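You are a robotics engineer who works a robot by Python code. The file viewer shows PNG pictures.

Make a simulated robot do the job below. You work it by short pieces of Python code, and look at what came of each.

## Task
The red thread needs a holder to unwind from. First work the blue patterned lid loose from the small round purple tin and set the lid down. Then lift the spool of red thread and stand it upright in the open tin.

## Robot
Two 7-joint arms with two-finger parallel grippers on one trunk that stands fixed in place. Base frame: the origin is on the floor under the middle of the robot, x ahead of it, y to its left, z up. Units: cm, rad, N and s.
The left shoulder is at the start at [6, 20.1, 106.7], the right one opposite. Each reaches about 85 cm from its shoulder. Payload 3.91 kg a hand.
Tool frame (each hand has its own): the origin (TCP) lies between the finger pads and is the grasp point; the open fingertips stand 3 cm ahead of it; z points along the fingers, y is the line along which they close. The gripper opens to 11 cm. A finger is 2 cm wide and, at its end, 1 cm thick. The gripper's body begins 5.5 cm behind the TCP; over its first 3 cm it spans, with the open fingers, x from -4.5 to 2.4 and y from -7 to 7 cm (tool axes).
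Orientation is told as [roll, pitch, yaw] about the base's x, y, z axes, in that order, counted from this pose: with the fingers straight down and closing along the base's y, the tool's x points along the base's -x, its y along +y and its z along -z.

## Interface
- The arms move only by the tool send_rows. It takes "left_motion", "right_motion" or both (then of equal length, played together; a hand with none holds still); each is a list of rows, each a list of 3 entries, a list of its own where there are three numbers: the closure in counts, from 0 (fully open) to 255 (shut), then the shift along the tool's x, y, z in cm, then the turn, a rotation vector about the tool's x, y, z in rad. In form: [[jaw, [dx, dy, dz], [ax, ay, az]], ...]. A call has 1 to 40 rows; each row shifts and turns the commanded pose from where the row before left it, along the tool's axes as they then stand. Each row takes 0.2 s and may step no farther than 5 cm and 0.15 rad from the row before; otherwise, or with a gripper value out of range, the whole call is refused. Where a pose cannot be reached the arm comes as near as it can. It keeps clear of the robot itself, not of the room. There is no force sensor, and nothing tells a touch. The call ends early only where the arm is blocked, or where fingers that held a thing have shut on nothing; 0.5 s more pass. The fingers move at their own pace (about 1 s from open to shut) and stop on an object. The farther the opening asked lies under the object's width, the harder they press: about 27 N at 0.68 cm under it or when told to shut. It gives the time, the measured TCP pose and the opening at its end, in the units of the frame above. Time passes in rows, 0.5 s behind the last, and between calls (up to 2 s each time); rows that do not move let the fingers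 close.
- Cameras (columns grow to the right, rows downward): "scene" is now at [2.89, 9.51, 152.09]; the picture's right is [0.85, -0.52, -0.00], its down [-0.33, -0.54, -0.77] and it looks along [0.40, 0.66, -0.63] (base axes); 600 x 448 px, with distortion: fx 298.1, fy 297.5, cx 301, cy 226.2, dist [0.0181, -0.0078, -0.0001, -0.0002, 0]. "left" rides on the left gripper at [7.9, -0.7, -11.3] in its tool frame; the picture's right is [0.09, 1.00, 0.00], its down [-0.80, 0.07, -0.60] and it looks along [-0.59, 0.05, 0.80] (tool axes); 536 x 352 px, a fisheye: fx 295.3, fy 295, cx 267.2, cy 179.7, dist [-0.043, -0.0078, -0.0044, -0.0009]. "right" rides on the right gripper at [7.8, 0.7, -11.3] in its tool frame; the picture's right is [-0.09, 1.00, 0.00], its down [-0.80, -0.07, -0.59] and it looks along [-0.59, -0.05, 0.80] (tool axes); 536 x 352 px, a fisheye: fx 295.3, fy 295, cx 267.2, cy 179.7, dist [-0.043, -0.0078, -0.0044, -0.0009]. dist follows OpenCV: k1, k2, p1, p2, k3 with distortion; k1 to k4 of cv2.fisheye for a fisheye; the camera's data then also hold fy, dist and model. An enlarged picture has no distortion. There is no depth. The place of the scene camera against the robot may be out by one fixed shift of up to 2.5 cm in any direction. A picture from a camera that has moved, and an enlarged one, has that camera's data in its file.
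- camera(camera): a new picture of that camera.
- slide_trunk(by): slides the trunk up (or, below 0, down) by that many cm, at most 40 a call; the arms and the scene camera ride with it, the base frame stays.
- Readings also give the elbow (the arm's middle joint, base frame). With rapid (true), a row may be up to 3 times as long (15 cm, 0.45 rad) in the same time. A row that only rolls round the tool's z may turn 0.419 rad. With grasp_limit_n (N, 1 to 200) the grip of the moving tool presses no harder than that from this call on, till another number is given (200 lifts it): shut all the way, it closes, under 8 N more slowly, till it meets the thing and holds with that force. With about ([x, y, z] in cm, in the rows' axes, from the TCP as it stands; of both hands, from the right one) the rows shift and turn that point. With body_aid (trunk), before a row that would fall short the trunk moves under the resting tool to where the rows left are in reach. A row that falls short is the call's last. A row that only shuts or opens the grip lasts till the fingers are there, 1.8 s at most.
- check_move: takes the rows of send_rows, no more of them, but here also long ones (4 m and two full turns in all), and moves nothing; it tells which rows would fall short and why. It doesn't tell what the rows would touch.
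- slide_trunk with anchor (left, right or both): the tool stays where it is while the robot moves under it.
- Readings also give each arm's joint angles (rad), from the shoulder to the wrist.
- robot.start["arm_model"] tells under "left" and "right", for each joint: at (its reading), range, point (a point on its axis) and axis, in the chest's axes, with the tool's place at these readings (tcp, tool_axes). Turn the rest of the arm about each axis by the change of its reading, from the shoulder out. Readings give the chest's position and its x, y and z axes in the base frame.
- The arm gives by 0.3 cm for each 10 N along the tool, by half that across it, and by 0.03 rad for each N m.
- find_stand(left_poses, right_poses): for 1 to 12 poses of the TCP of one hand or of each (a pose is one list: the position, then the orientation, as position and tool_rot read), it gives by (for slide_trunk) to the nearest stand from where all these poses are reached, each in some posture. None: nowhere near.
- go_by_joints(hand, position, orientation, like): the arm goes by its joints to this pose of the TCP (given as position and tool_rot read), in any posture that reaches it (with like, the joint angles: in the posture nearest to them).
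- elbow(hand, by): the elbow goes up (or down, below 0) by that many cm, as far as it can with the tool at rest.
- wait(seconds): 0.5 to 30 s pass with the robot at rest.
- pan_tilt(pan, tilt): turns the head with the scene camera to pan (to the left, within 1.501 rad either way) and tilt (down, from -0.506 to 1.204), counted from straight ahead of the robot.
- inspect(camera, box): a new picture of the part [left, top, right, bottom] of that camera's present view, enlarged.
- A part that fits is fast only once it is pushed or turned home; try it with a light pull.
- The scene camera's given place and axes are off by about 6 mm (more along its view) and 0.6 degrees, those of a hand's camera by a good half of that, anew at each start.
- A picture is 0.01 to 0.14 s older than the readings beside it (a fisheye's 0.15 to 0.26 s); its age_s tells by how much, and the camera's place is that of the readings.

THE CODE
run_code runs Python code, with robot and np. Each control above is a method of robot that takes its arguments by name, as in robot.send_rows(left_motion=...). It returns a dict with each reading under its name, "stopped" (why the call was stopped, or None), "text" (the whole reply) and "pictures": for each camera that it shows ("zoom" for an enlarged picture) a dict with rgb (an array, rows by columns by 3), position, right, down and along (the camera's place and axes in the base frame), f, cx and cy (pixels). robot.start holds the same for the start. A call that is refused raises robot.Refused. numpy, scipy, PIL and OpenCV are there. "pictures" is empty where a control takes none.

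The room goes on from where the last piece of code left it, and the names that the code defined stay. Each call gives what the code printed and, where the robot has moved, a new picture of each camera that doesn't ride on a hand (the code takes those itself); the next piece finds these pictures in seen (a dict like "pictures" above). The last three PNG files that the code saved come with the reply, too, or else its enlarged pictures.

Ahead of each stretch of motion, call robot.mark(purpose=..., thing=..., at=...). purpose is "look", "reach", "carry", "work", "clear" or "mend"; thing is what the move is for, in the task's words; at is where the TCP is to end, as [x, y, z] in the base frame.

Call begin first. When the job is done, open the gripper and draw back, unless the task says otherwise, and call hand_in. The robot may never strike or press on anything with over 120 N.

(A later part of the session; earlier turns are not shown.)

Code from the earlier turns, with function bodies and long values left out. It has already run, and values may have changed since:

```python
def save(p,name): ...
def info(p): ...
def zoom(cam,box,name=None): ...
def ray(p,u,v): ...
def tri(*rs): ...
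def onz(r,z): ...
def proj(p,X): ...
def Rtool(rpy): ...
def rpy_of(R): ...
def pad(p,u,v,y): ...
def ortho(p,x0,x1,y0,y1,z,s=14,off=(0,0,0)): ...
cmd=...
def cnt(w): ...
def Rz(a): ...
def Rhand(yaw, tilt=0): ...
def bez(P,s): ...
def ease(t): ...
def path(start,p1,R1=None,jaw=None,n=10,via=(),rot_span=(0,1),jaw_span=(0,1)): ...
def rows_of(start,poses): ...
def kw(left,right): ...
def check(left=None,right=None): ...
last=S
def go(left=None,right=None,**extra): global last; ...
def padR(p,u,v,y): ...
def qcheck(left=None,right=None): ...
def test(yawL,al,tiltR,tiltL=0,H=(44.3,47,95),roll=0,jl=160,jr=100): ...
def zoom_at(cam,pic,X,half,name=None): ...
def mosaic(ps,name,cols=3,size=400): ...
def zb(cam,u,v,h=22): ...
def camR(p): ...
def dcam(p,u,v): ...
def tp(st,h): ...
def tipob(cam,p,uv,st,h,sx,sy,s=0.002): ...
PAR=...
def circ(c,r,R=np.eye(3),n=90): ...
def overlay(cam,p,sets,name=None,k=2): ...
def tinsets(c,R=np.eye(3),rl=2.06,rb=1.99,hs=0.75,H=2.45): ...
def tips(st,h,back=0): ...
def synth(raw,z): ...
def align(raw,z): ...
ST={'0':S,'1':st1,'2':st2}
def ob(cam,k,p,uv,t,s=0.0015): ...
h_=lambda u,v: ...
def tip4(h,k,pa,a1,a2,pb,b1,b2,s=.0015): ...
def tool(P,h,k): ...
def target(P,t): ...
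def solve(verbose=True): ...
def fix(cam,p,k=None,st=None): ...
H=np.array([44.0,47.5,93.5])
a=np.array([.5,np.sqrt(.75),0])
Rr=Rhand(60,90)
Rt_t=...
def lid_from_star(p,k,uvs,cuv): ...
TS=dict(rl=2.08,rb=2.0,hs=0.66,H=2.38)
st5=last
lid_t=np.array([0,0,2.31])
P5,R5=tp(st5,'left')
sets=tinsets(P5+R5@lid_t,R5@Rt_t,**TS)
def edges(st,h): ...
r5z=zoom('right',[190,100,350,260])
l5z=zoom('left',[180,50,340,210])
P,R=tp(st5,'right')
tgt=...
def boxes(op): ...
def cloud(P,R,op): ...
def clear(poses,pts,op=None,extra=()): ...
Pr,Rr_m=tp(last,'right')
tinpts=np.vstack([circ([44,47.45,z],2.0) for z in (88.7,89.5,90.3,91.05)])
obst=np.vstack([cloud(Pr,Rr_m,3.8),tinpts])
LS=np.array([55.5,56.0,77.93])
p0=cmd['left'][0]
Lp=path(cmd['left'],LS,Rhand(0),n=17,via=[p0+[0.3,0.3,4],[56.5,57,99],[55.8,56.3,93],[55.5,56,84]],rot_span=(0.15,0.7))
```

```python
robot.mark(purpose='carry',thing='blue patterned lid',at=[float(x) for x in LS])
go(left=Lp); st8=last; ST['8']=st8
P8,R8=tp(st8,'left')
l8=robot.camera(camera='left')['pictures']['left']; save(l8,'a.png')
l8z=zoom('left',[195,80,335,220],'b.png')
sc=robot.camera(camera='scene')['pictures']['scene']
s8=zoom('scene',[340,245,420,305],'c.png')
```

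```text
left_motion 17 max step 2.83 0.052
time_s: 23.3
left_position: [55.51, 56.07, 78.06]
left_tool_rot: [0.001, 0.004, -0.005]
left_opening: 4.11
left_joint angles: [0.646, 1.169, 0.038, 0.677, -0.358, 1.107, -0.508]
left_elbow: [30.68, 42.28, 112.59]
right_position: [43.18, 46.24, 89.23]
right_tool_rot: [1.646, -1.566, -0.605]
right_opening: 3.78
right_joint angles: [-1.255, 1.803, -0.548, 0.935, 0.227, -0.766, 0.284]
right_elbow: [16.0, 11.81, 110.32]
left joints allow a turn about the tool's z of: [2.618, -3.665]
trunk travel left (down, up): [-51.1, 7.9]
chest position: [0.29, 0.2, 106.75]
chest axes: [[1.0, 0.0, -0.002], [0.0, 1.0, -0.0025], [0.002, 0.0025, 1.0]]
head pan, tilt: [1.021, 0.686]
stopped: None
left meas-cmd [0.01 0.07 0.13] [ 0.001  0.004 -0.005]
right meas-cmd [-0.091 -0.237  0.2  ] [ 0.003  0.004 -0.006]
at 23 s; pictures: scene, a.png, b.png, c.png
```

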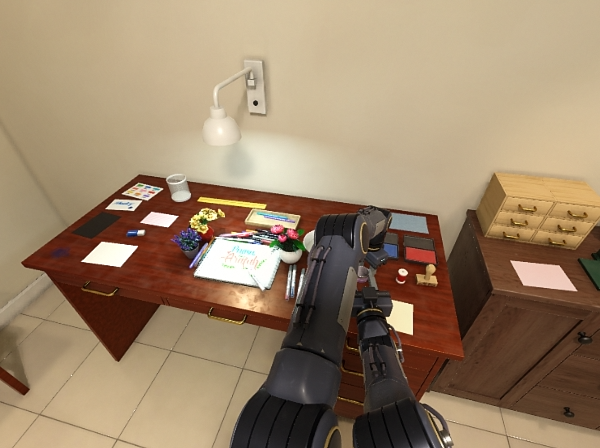

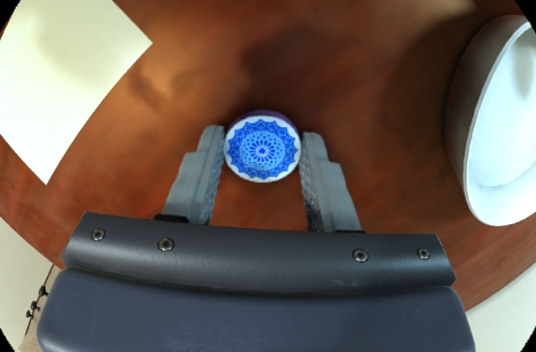

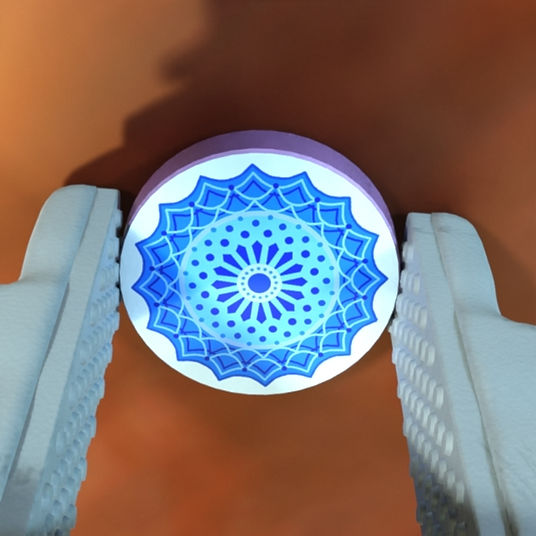

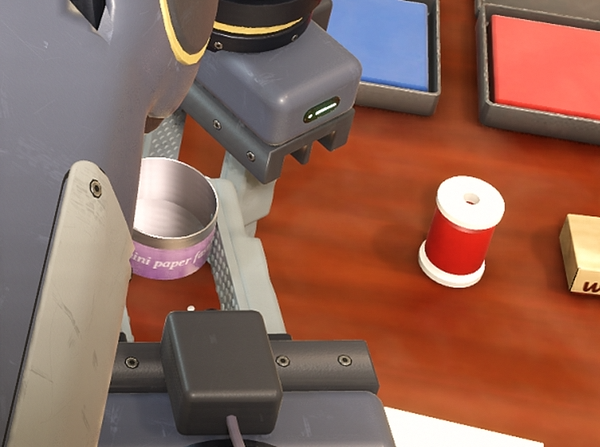

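```python
pa=zb('left',152,42); pc=zb('left',46,184); mosaic([pa,pc],'a.png',2,536)
r8z=zoom('right',[190,100,350,260])
Pr,Rm=tp(st8,'right')
def bodysets(b,R,rb=2.0,Hh=2.27): return [circ(b,rb-0.06,R),circ(b+R[:,2]*Hh,rb,R)]
tin_r=np.array([0.42,0.0,1.3])
overlay('right',r8z,bodysets(Pr+Rm@tin_r,np.eye(3)),'b.png'); overlay('scene',s8,bodysets(Pr+Rm@tin_r,np.eye(3)),'c.png'); print(Pr+Rm@tin_r)
```

```text
[43.835 47.363 88.81 ]
at 23 s; pictures: a.png, b.png, c.png
```

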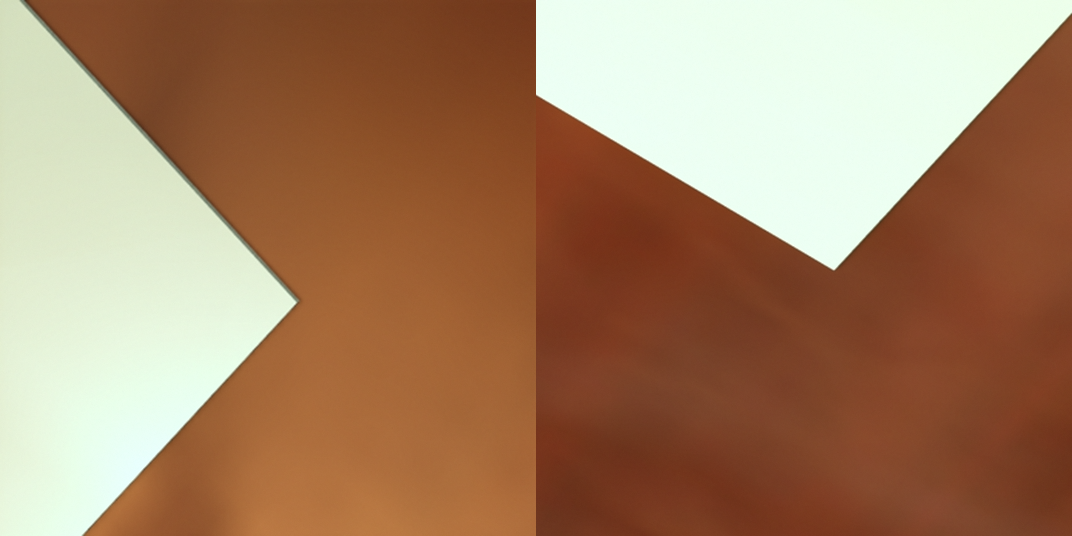

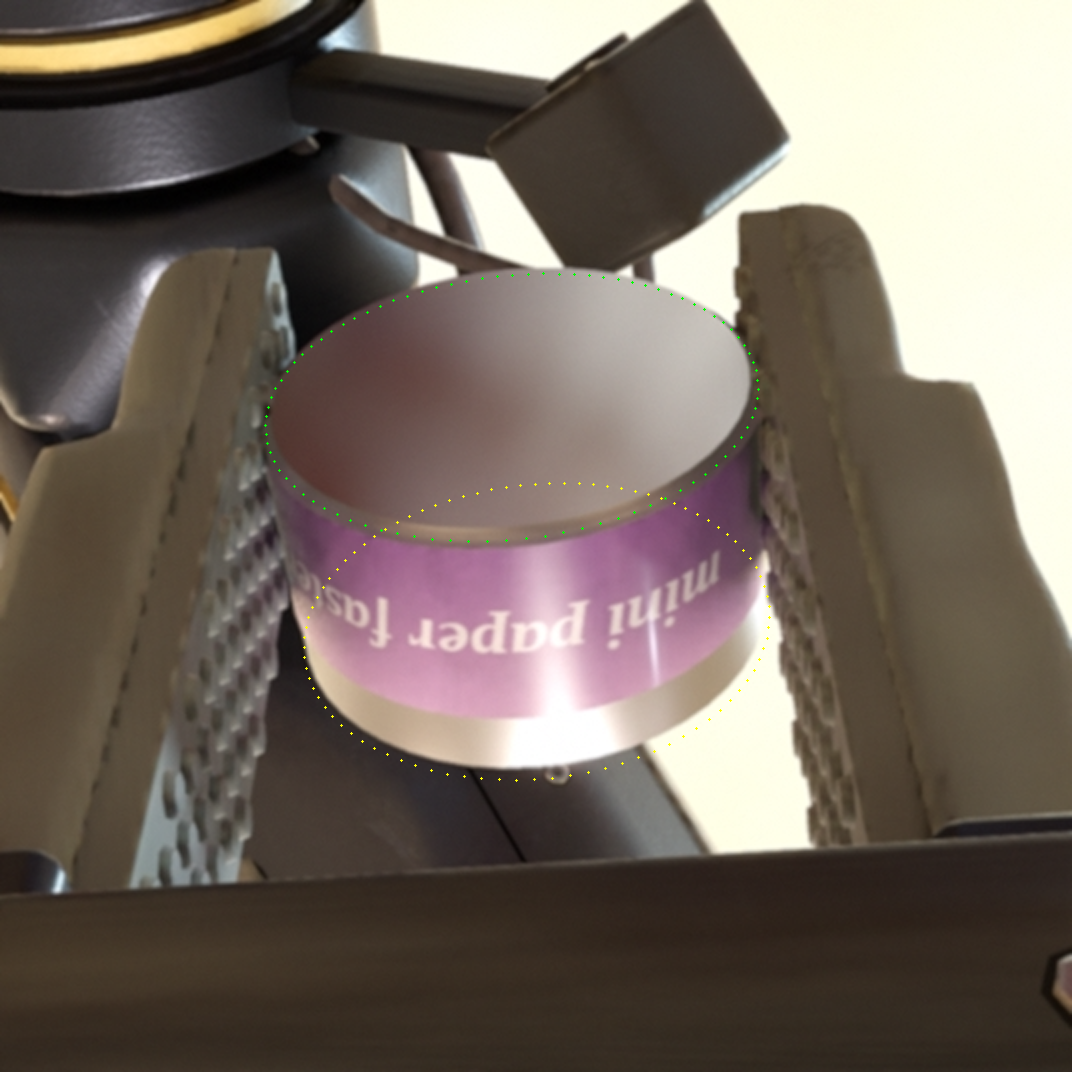

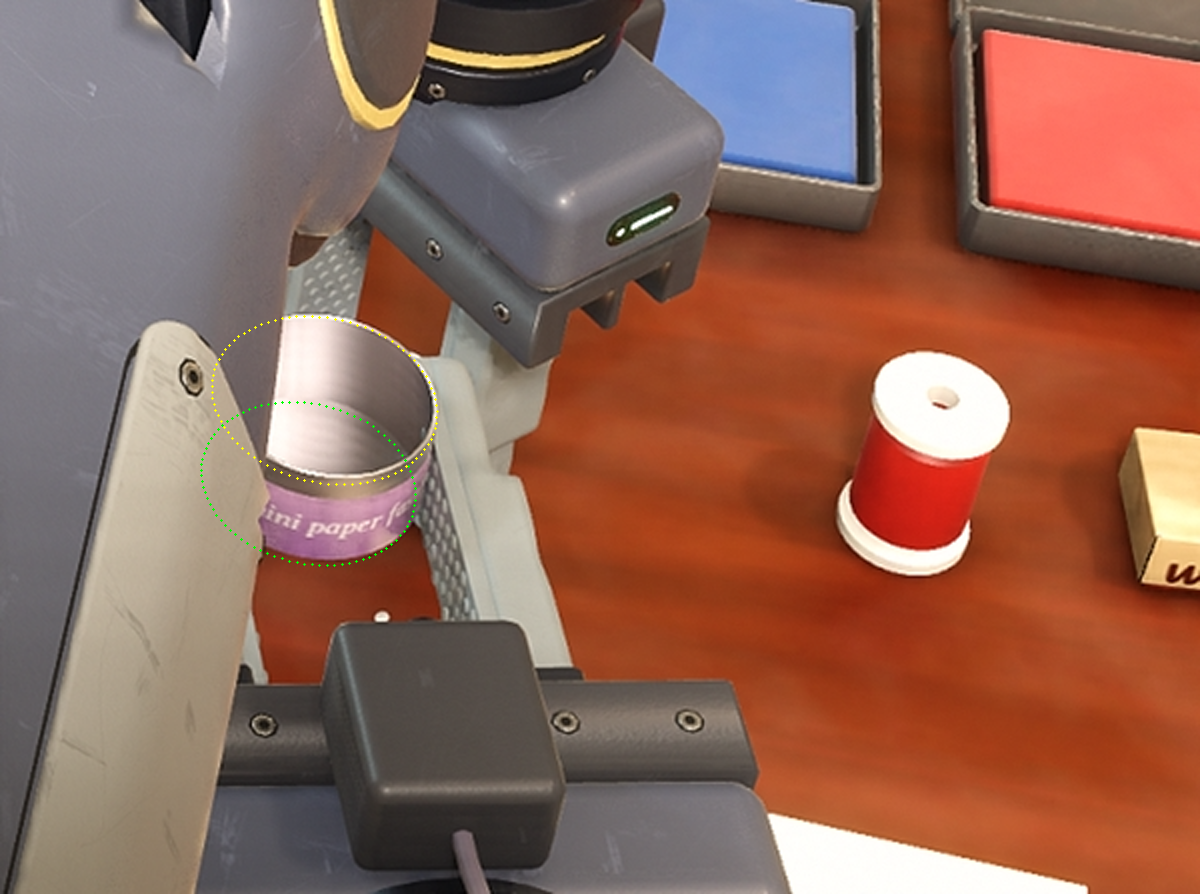

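```python
PAR['eleft8']=np.zeros(6)
ob('left','8',pa,(297,302),('t','A')); ob('left','8',pc,(834-536,270),('t','C'))
solve(False); print(PAR['zt'],PAR['eleft8'],PAR['fing'],PAR['spool'])
P,R=tool(PAR,'left','8'); print('tip above paper top',(P+R[:,2]*PAR['fing'][2])[2]-PAR['zt'])
G=np.array([43.93,47.47,93.05]); st=[LS,Rhand(0),cnt(5.4)]
Lp=path(st,G,Rhand(-30),n=18,via=[[55.5,56,86],[56,56.5,95],[54,55,101],[43.9,47.45,100],[43.93,47.47,97]],rot_span=(0.3,0.8))
print(clear(Lp,obst)); check(Lp)
```

```text
[74.881] [-0.063 -0.048  0.011 -0.     0.    -0.   ] [0.088 0.973 3.005] [63.438 47.819 79.132]
tip above paper top [0.186]
[3.3 3.3 3.3 3.7 5.6 7.4 6.6 5.7 4.9 4.2 4.1 3.5 2.6 1.6 0.8 0.7 0.7 0.7]
left_motion 18 max step 3.17 0.09
every row is in reach
at 23 s; pictures: scene
```

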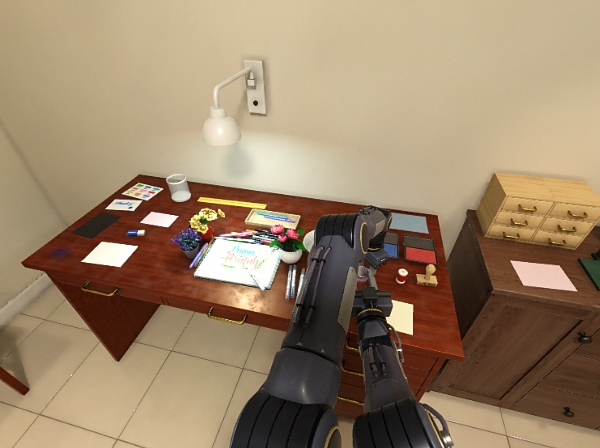

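```python
LS2=LS+[0,0,-0.2]
robot.mark(purpose='carry',thing='blue patterned lid',at=[float(x) for x in LS2])
go(left=path(cmd['left'],LS2,n=2))
robot.mark(purpose='clear',thing='blue patterned lid',at=[float(x) for x in LS2])
go(left=[[LS2,Rhand(0),cnt(5.4)]])
zoom('left',[195,80,335,220],'a.png')
if last['left_opening']>5:
    robot.mark(purpose='reach',thing='small round purple tin',at=[float(x) for x in G])
    go(left=path(cmd['left'],G,Rhand(-30),n=18,via=[[55.5,56,86],[56,56.5,95],[54,55,101],[43.9,47.45,100],[43.93,47.47,97]],rot_span=(0.3,0.8)))
    st9=last; ST['9']=st9
    Pr,Rm=tp(st9,'right'); sets=bodysets(Pr+Rm@tin_r,np.eye(3),1.97,2.2)
    r9z=zoom('right',[190,100,350,260]); overlay('right',r9z,sets+[tips(st9,'left')],'b.png')
    l9z=zoom('left',[180,50,340,210]); overlay('left',l9z,sets+[tips(st9,'left'),edges(st9,'right')],'c.png')
```

```text
left_motion 2 max step 0.1 0.0
time_s: 23.8
left_position: [55.51, 56.04, 78.05]
left_tool_rot: [0.001, 0.002, -0.005]
left_opening: 4.11
left_joint angles: [0.646, 1.171, 0.04, 0.674, -0.358, 1.108, -0.51]
left_elbow: [30.73, 42.42, 112.8]
right_position: [43.16, 46.23, 89.26]
right_tool_rot: [1.708, -1.565, -0.665]
right_opening: 3.78
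right_joint angles: [-1.255, 1.803, -0.548, 0.935, 0.227, -0.766, 0.284]
right_elbow: [16.0, 11.81, 110.32]
left joints allow a turn about the tool's z of: [2.618, -3.665]
trunk travel left (down, up): [-51.1, 7.9]
chest position: [0.26, 0.18, 106.76]
chest axes: [[1.0, 0.0001, -0.0018], [-0.0001, 1.0, -0.0023], [0.0018, 0.0023, 1.0]]
head pan, tilt: [1.021, 0.686]
stopped: None
left meas-cmd [0.01 0.04 0.32] [ 0.001  0.002 -0.005]
right meas-cmd [-0.111 -0.247  0.23 ] [ 0.004  0.005 -0.004]
left_motion 1 max step 0.0 0.0
time_s: 24.6
left_position: [55.47, 55.92, 78.0]
left_tool_rot: [0.0, -0.001, 0.004]
left_opening: 5.36
left_joint angles: [0.646, 1.173, 0.038, 0.672, -0.356, 1.108, -0.501]
left_elbow: [30.96, 42.06, 112.52]
right_position: [43.19, 46.21, 89.23]
right_tool_rot: [1.682, -1.566, -0.641]
right_opening: 3.78
right_joint angles: [-1.253, 1.805, -0.548, 0.932, 0.227, -0.764, 0.284]
right_elbow: [16.11, 11.91, 110.21]
left joints allow a turn about the tool's z of: [2.618, -3.665]
trunk travel left (down, up): [-51.1, 7.9]
chest position: [0.14, 0.23, 106.82]
chest axes: [[1.0, -0.0002, -0.0017], [0.0002, 1.0, -0.002], [0.0017, 0.002, 1.0]]
head pan, tilt: [1.021, 0.686]
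stopped: None
left meas-cmd [-0.03 -0.08  0.27] [ 0.    -0.001  0.004]
right meas-cmd [-0.081 -0.267  0.2  ] [ 0.003  0.004 -0.006]
left_motion 18 max step 3.2 0.09
time_s: 28.5
left_position: [43.81, 47.44, 93.06]
left_tool_rot: [0.002, 0.004, -0.523]
left_opening: 5.42
left_joint angles: [0.648, 0.499, 0.147, 1.531, -0.459, 0.979, -0.815]
left_elbow: [18.71, 39.59, 131.15]
right_position: [43.18, 46.23, 89.23]
right_tool_rot: [1.645, -1.566, -0.601]
right_opening: 3.78
right_joint angles: [-1.255, 1.801, -0.548, 0.935, 0.225, -0.764, 0.284]
right_elbow: [16.22, 11.59, 110.15]
left joints allow a turn about the tool's z of: [2.443, -1.222]
trunk travel left (down, up): [-51.1, 7.9]
chest position: [0.23, 0.22, 106.52]
chest axes: [[1.0, 0.0, -0.0016], [0.0, 1.0, -0.0023], [0.0016, 0.0023, 1.0]]
head pan, tilt: [1.021, 0.686]
stopped: None
left meas-cmd [-0.12 -0.03  0.01] [0.004 0.002 0.001]
right meas-cmd [-0.091 -0.247  0.2  ] [ 0.003  0.004 -0.003]
at 29 s; pictures: scene, a.png, b.png, c.png
```

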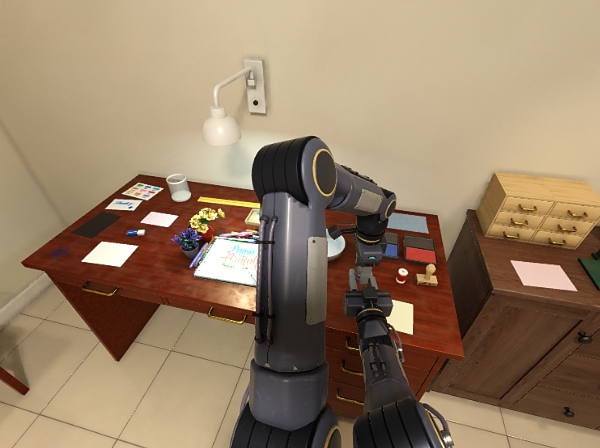

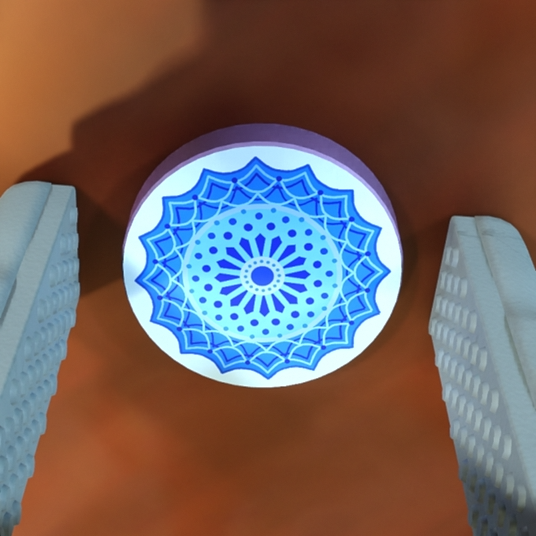

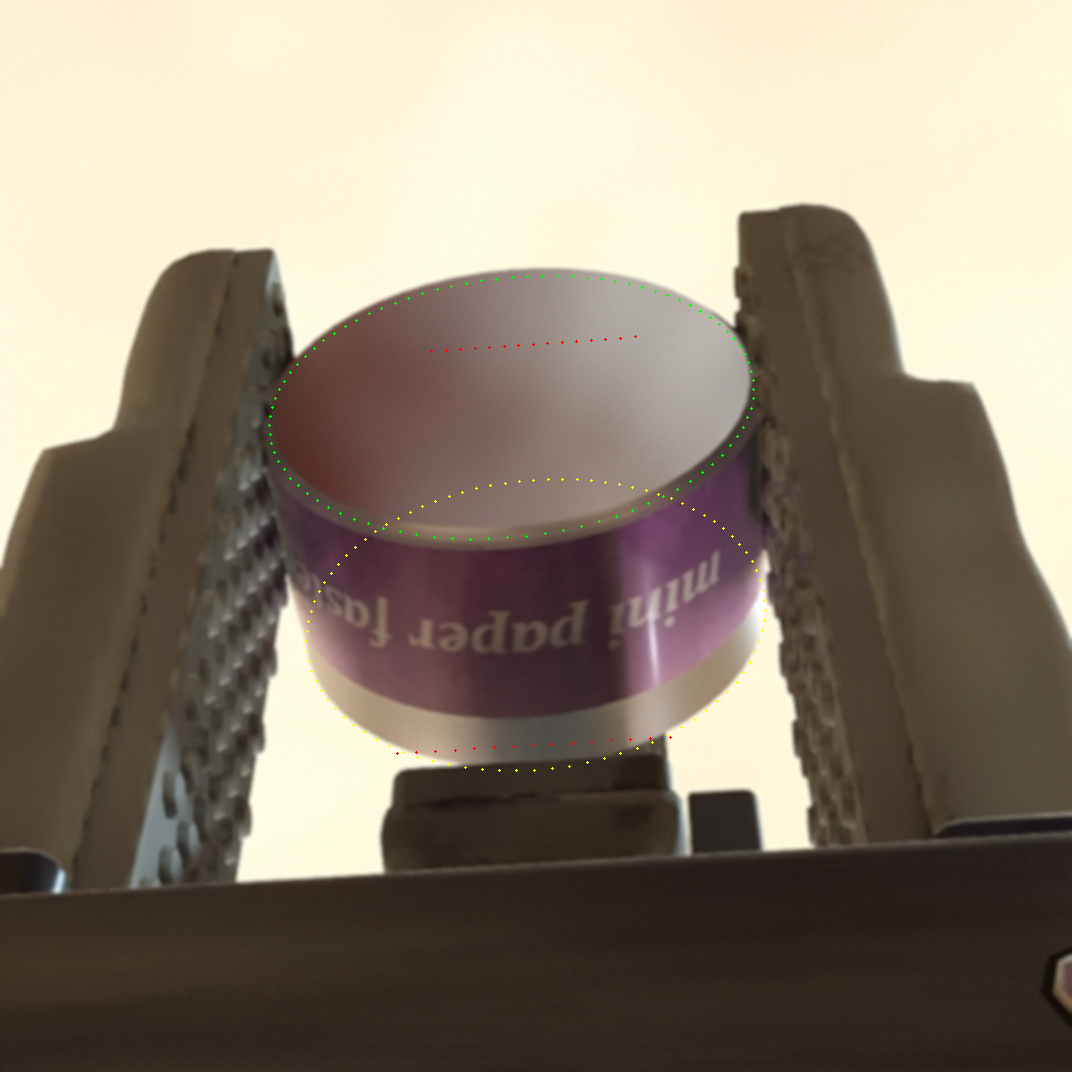

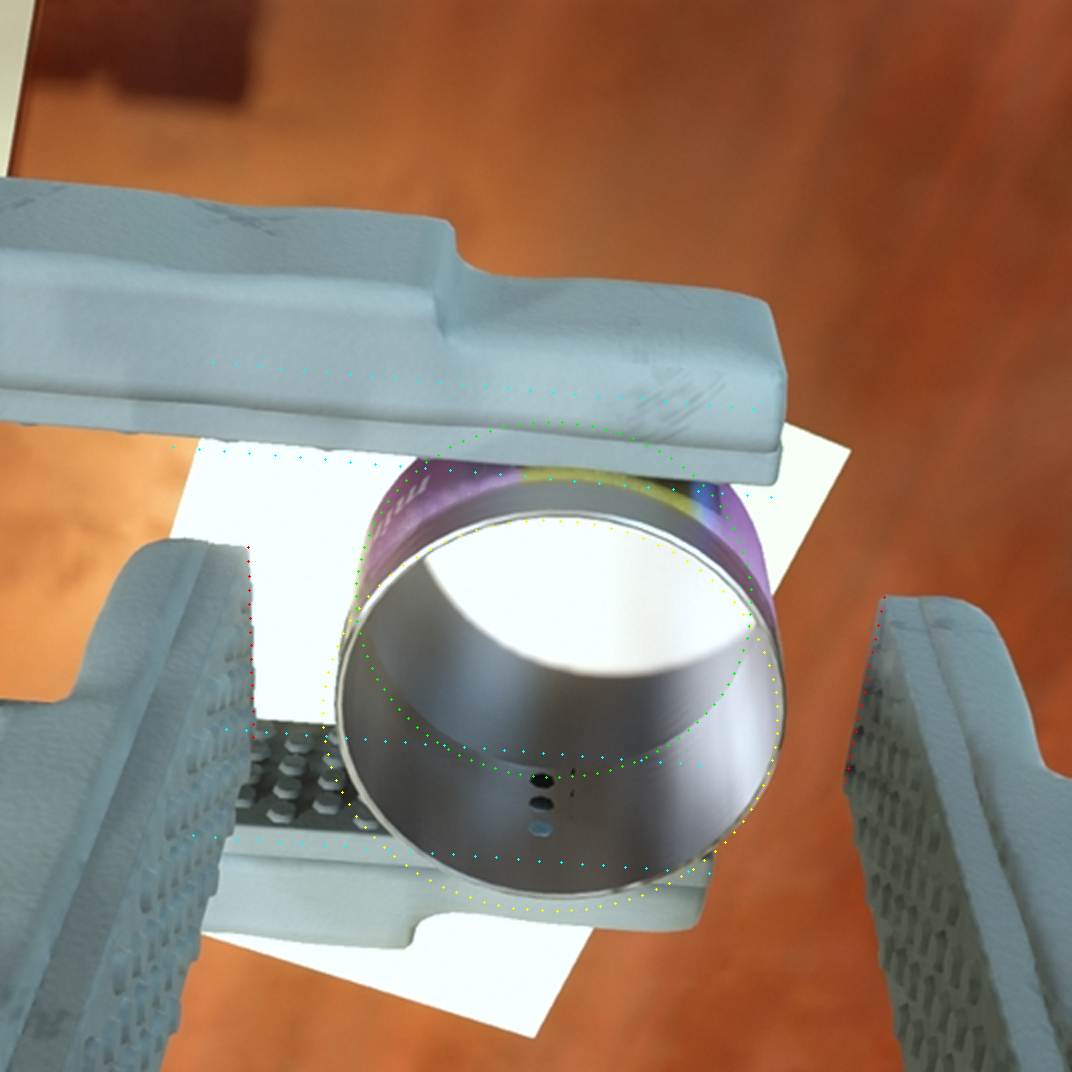

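```python
go(left=[[G,Rhand(-30),255]],grasp_limit_n=12)
if 3.6<last['left_opening']<4.1:
    robot.mark(purpose='clear',thing='small round purple tin',at=[float(x) for x in cmd['right'][0]-a*15])
    go(right=[[cmd['right'][0],Rr,cnt(5.8)]])
st10=last; ST['10']=st10
P,R=tp(st10,'left'); tin_l=np.array([0.03,0,4.33]); sets=bodysets(P+R@tin_l,np.eye(3),1.99,2.2)
r10z=zoom('right',[190,100,350,260]); overlay('right',r10z,sets+[tips(st10,'left')],'b.png')
l10z=zoom('left',[180,50,340,210]); overlay('left',l10z,sets+[tips(st10,'left'),edges(st10,'right')],'c.png')
```

```text
left_motion 1 max step 0.0 0.0
time_s: 30.4
left_position: [43.83, 47.46, 93.11]
left_tool_rot: [0.0, 0.004, -0.523]
left_opening: 3.76
left_joint angles: [0.648, 0.501, 0.147, 1.529, -0.459, 0.983, -0.815]
left_elbow: [18.71, 39.59, 131.15]
right_position: [43.17, 46.25, 89.22]
right_tool_rot: [1.952, -1.566, -0.908]
right_opening: 3.78
right_joint angles: [-1.253, 1.801, -0.548, 0.934, 0.225, -0.766, 0.284]
right_elbow: [16.02, 12.13, 110.13]
left joints allow a turn about the tool's z of: [2.443, -1.222]
trunk travel left (down, up): [-51.1, 7.9]
chest position: [0.24, 0.22, 106.52]
chest axes: [[1.0, 0.0, -0.0017], [0.0, 1.0, -0.0023], [0.0017, 0.0023, 1.0]]
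head pan, tilt: [1.021, 0.686]
stopped: None
left meas-cmd [-0.1  -0.01  0.06] [0.002 0.003 0.001]
right meas-cmd [-0.101 -0.227  0.19 ] [ 0.004  0.003 -0.003]
right_motion 1 max step 0.0 0.0
time_s: 31.9
left_position: [43.83, 47.47, 93.1]
left_tool_rot: [0.002, 0.006, -0.523]
left_opening: 3.76
left_joint angles: [0.646, 0.499, 0.145, 1.531, -0.461, 0.979, -0.813]
left_elbow: [18.71, 39.59, 131.15]
right_position: [43.18, 46.25, 89.27]
right_tool_rot: [1.71, -1.565, -0.667]
right_opening: 5.78
right_joint angles: [-1.253, 1.799, -0.548, 0.935, 0.225, -0.764, 0.284]
right_elbow: [16.02, 12.13, 110.13]
right joints allow a turn about the tool's z of: [4.014, 0.0]
trunk travel left (down, up): [-51.1, 7.9]
chest position: [0.23, 0.22, 106.52]
chest axes: [[1.0, 0.0, -0.0016], [0.0, 1.0, -0.0023], [0.0016, 0.0023, 1.0]]
head pan, tilt: [1.021, 0.686]
stopped: None
left meas-cmd [-0.1   0.    0.05] [0.005 0.004 0.001]
right meas-cmd [-0.091 -0.227  0.24 ] [ 0.004  0.005 -0.004]
at 32 s; pictures: scene, b.png, c.png
```

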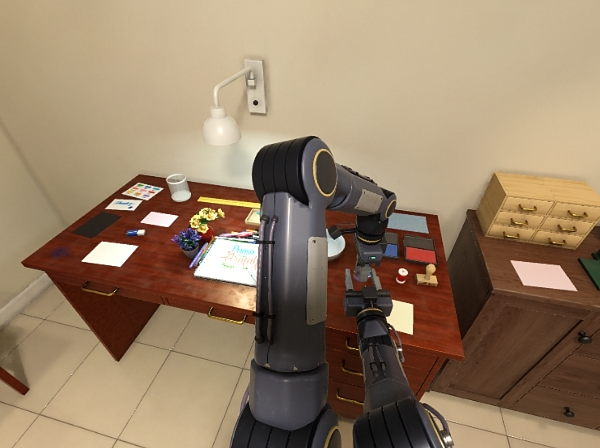

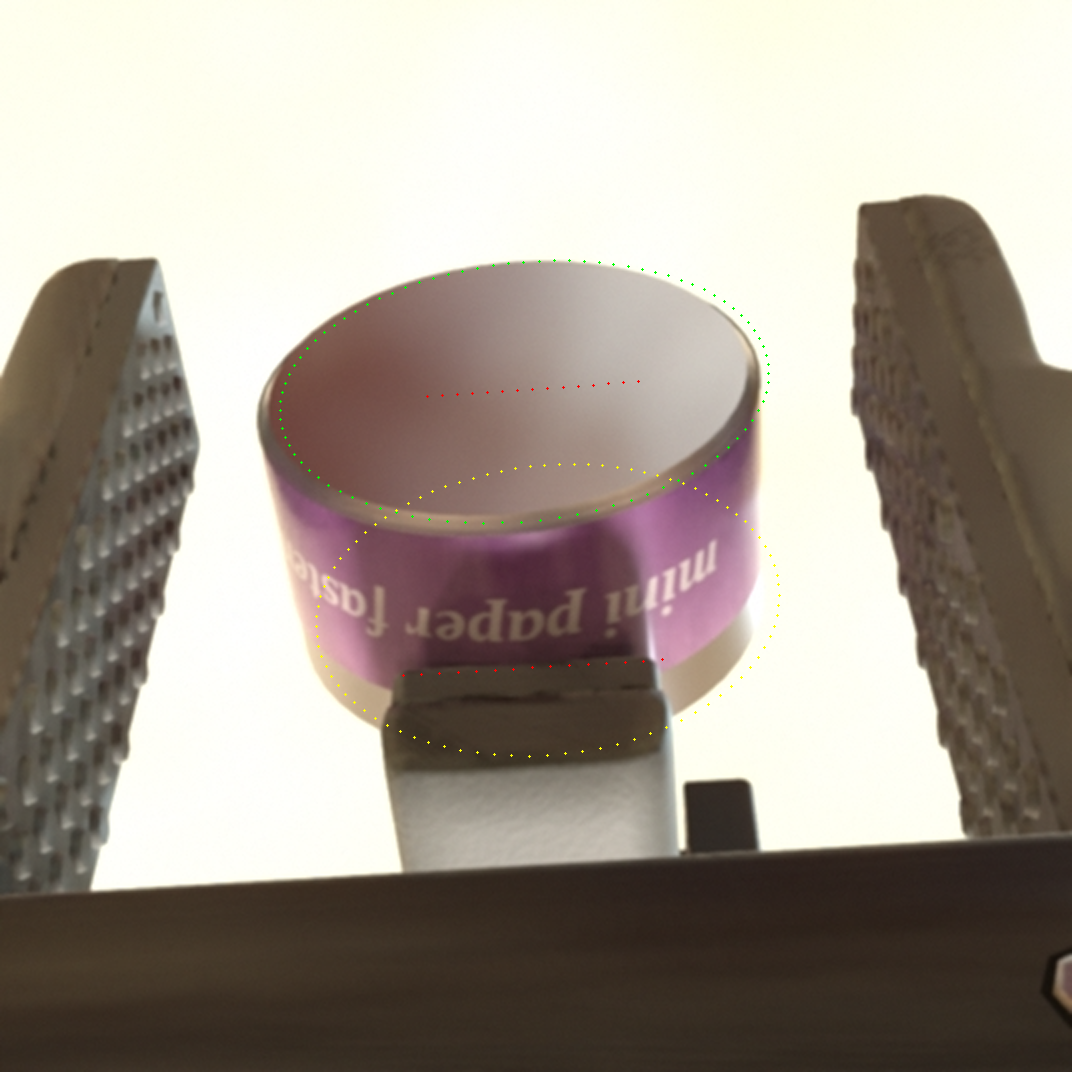

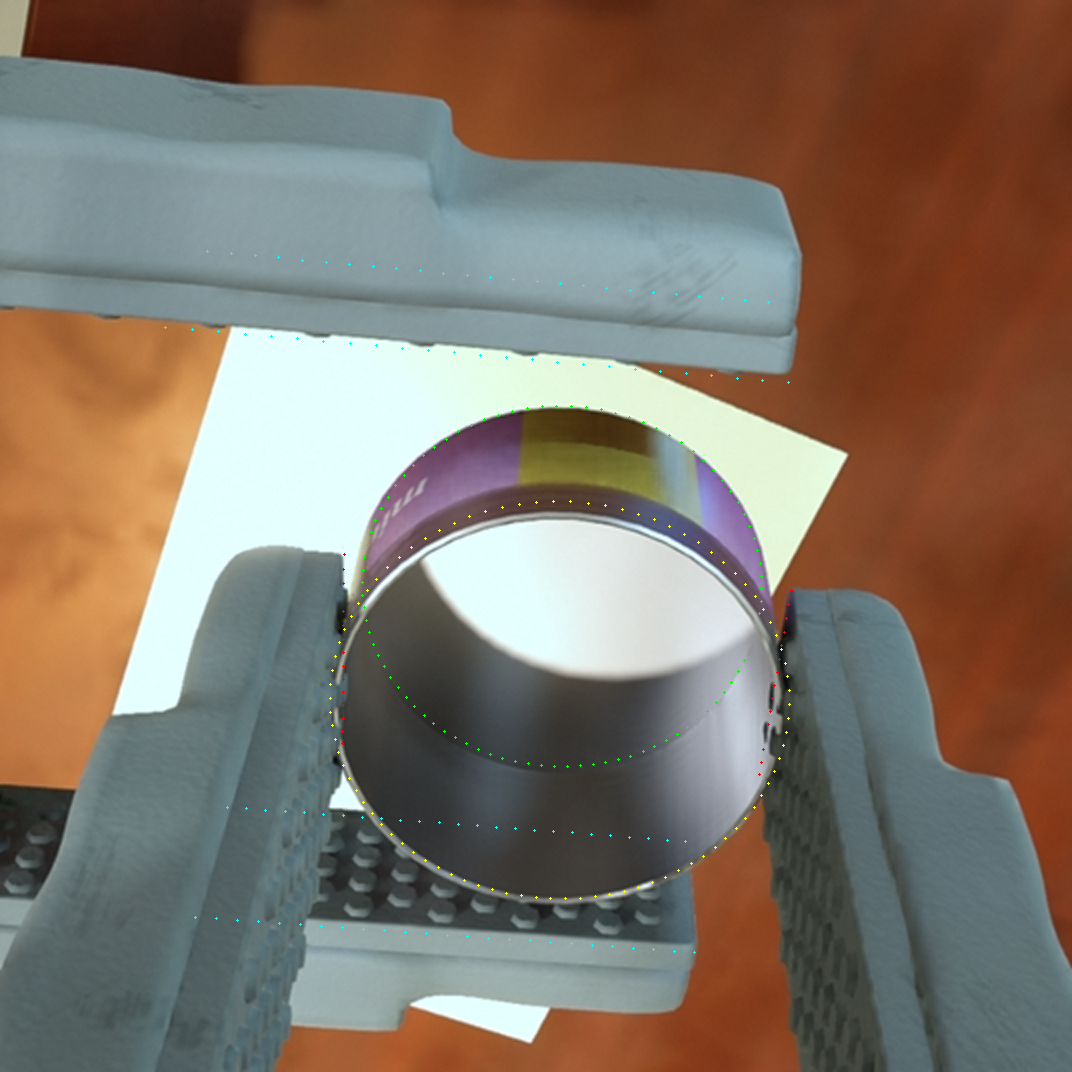

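```python
T=np.array([43.9,55.15,79.18]); pr0=cmd['right'][0]
Rp=path(cmd['right'],pr0-a*18+[1.5,-1.5,3],jaw=cnt(9),n=14,via=[pr0-a*10],jaw_span=(0.3,1))
Lp=[list(cmd['left'])]*2+path(cmd['left'],T,n=12,via=[[44.5,53,92],[43.9,55.15,86]])
print([float(clear([lp],cloud(rp[0],rp[1],11*(1-rp[2]/255)),3.8,[((-2,-2,2.1),(2,2,4.3))])[0]) for lp,rp in zip(Lp,Rp)])
t=qcheck(Lp,Rp); print(t)
for yaw,tl in ((10,0),(10,15),(-10,15)):
    ex=[[T+[0,0,5],Rhand(-30),120],[np.array([62.5,47.8,86]),Rhand(yaw,tl),120],[np.array([63.4,47.8,80.8]),Rhand(yaw,tl),120]]
    print(yaw,tl,qcheck(Lp+ex,Rp+[Rp[-1]]*3))
if t.startswith('every'):
    robot.mark(purpose='carry',thing='small round purple tin',at=[float(x) for x in T])
    go(Lp,Rp); st11=last
    zoom('left',[180,50,340,210],'a.png'); zoom('scene',[319,267,361,298],'b.png')
```

```text
[0.8, 0.8, 0.8, 1.0, 2.4, 4.8, 7.0, 8.5, 10.7, 12.8, 14.4, 15.5, 16.2, 16.4]
every row is in reach
10 0 every row is in reach
10 15 every row is in reach
-10 15 every row is in reach
left_motion 14 max step 2.22 0.0
right_motion 14 max step 2.11 0.0
time_s: 35.2
left_position: [43.8, 55.13, 79.24]
left_tool_rot: [0.002, 0.006, -0.523]
left_opening: 3.76
left_joint angles: [0.803, 0.841, 0.096, 1.307, -0.469, 0.801, -0.972]
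left_elbow: [23.36, 44.8, 121.27]
right_position: [35.69, 29.26, 92.41]
right_tool_rot: [2.568, -1.568, -1.523]
right_opening: 8.98
right_joint angles: [-1.431, 1.515, -0.548, 1.834, 0.157, -1.319, 0.421]
right_elbow: [10.6, 10.57, 119.78]
left joints allow a turn about the tool's z of: [2.269, -4.887]
right joints allow a turn about the tool's z of: [4.538, -0.175]
trunk travel left (down, up): [-51.1, 7.9]
chest position: [0.09, 0.31, 106.68]
chest axes: [[1.0, 0.0, -0.0014], [0.0, 1.0, -0.0022], [0.0014, 0.0022, 1.0]]
head pan, tilt: [1.021, 0.686]
stopped: None
left meas-cmd [-0.1  -0.02  0.06] [0.005 0.004 0.001]
right meas-cmd [-0.081 -0.129  0.38 ] [ 0.003  0.    -0.002]
at 35 s; pictures: scene, a.png, b.png
```

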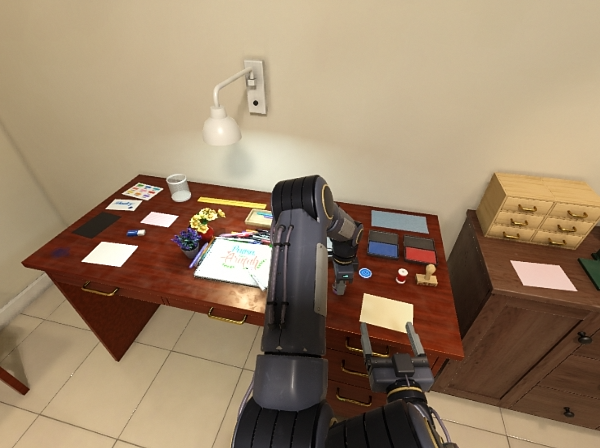

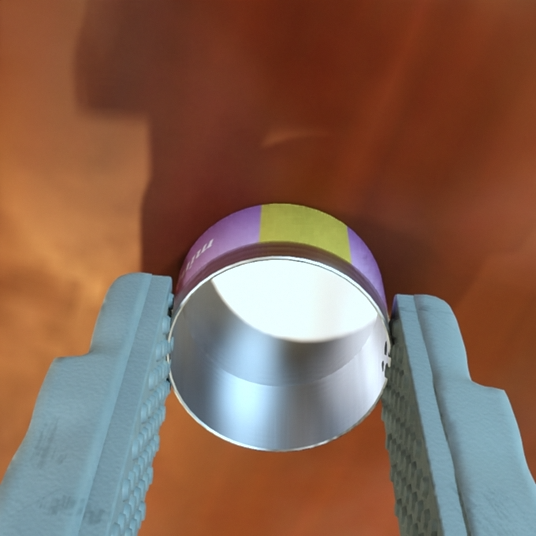

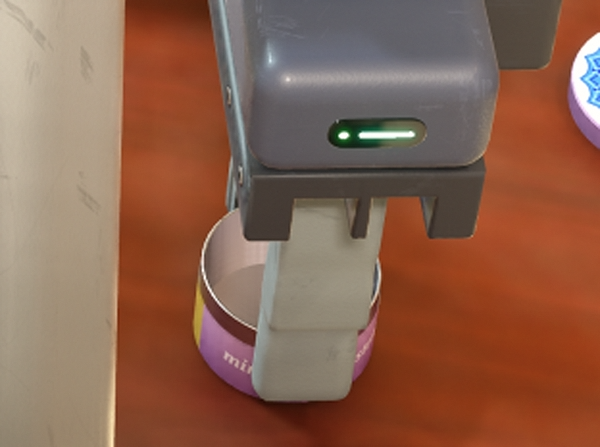

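```python
s11=zoom('scene',[386,263,418,287])
top=onz(ray(fix('scene',s11),*proj(fix('scene',s11),PAR['spool'])[0]),79.13)
def spoolsets(t,R=np.eye(3),rf=1.45,Hs=4.13): return [circ(t,rf,R),circ(t-R[:,2]*Hs,rf,R),circ(t,0.3,R,20)]
overlay('scene',s11,spoolsets(PAR['spool']),'a.png')
r11=robot.camera(camera='right')['pictures']['right']; save(r11,'b.png'); print(proj(r11,PAR['spool']))
```

```text
[[153.73  -19.986]]
at 35 s; pictures: a.png, b.png
```

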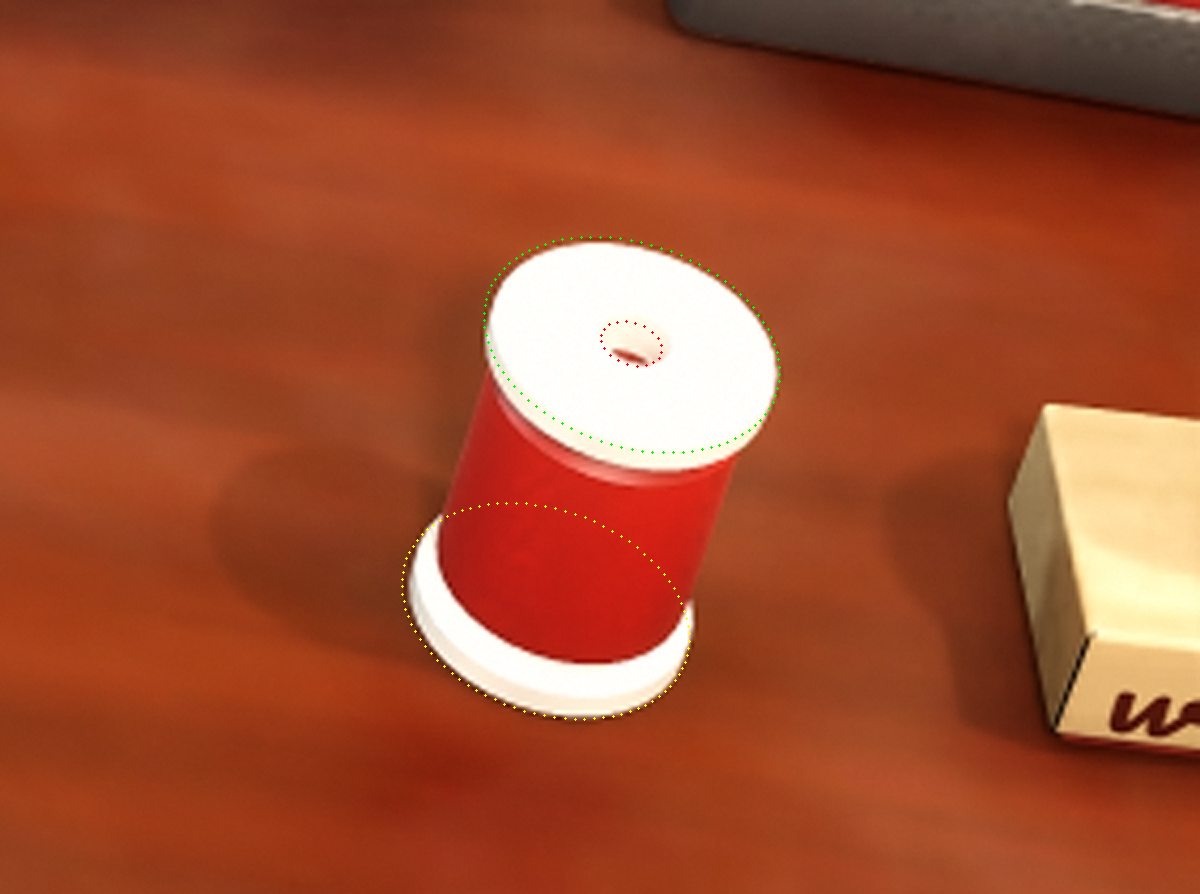

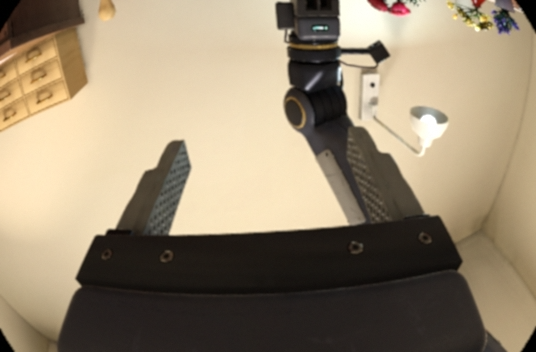

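```python
robot.mark(purpose='clear',thing='small round purple tin',at=[float(x) for x in T])
go(left=[[T,Rhand(-30),cnt(5.4)]]); st12=last; ST['12']=st12
l12z=zoom('left',[180,50,340,210])
Rs=Rhand(0,12); GS=np.array([63.44,47.82,78.98])-1.9*Rs[:,2]; hov=GS+[0,0,2.6]
Lp=path(cmd['left'],hov,Rs,cnt(5.0),n=13,via=[T+[0,0,6],T+[3,-1,9],hov+[-1,0.3,4]],rot_span=(0.2,0.9),jaw_span=(0.4,0.5))
print(clear(Lp,np.vstack([circ([43.8,55.15,z],2) for z in (76,77.2)]+[circ([63.44,47.82,79.1],1.42)])))
t=qcheck(Lp+[[GS,Rs,140]]); print(t)
if t.startswith('every') and last['left_opening']>5:
    robot.mark(purpose='reach',thing='spool of red thread',at=[float(x) for x in GS])
    go(left=Lp); st13=last; ST['13']=st13
    l13z=zoom('left',[190,60,340,210]); overlay('left',l13z,spoolsets(PAR['spool'],rf=1.41)+[tips(st13,'left')],'a.png')
    save(robot.camera(camera='left')['pictures']['left'],'b.png')
    s13=zoom('scene',[375,250,429,290]); overlay('scene',s13,spoolsets(PAR['spool'],rf=1.41)+[tips(st13,'left')],'c.png')
```

```text
left_motion 1 max step 0.0 0.0
time_s: 35.7
left_position: [43.85, 55.14, 79.21]
left_tool_rot: [0.0, 0.006, -0.523]
left_opening: 5.4
left_joint angles: [0.803, 0.843, 0.096, 1.304, -0.469, 0.805, -0.972]
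left_elbow: [23.36, 44.8, 121.27]
right_position: [35.7, 29.28, 92.38]
right_tool_rot: [2.53, -1.567, -1.488]
right_opening: 8.98
right_joint angles: [-1.431, 1.517, -0.548, 1.833, 0.159, -1.319, 0.421]
right_elbow: [10.6, 10.57, 119.78]
left joints allow a turn about the tool's z of: [2.269, -4.887]
trunk travel left (down, up): [-51.1, 7.9]
chest position: [0.1, 0.32, 106.68]
chest axes: [[1.0, 0.0, -0.0015], [0.0, 1.0, -0.0022], [0.0015, 0.0022, 1.0]]
head pan, tilt: [1.021, 0.686]
stopped: None
left meas-cmd [-0.05 -0.01  0.03] [0.003 0.005 0.001]
right meas-cmd [-0.071 -0.109  0.35 ] [ 0.004  0.    -0.005]
[0.6 0.7 1.8 3.3 4.9 6.7 9.2 6.8 4.4 3.3 2.4 1.9 1.7]
every row is in reach
left_motion 13 max step 3.83 0.096
time_s: 38.7
left_position: [62.91, 47.79, 83.57]
left_tool_rot: [-0.001, -0.211, -0.001]
left_opening: 5.08
left_joint angles: [0.501, 1.054, 0.073, 0.843, -0.339, 0.915, -0.353]
left_elbow: [31.72, 39.3, 117.53]
right_position: [35.69, 29.28, 92.39]
right_tool_rot: [2.542, -1.567, -1.498]
right_opening: 8.98
right_joint angles: [-1.431, 1.515, -0.546, 1.833, 0.159, -1.318, 0.419]
right_elbow: [10.6, 10.57, 119.78]
left joints allow a turn about the tool's z of: [2.793, -3.665]
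trunk travel left (down, up): [-51.1, 7.9]
chest position: [0.14, 0.3, 106.68]
chest axes: [[1.0, 0.0, -0.0019], [0.0, 1.0, -0.0021], [0.0019, 0.0021, 1.0]]
head pan, tilt: [1.021, 0.686]
stopped: None
left meas-cmd [-0.135 -0.03   0.132] [-0.001 -0.002 -0.001]
right meas-cmd [-0.081 -0.109  0.36 ] [ 0.004  0.    -0.003]
at 39 s; pictures: scene, a.png, b.png, c.png
```

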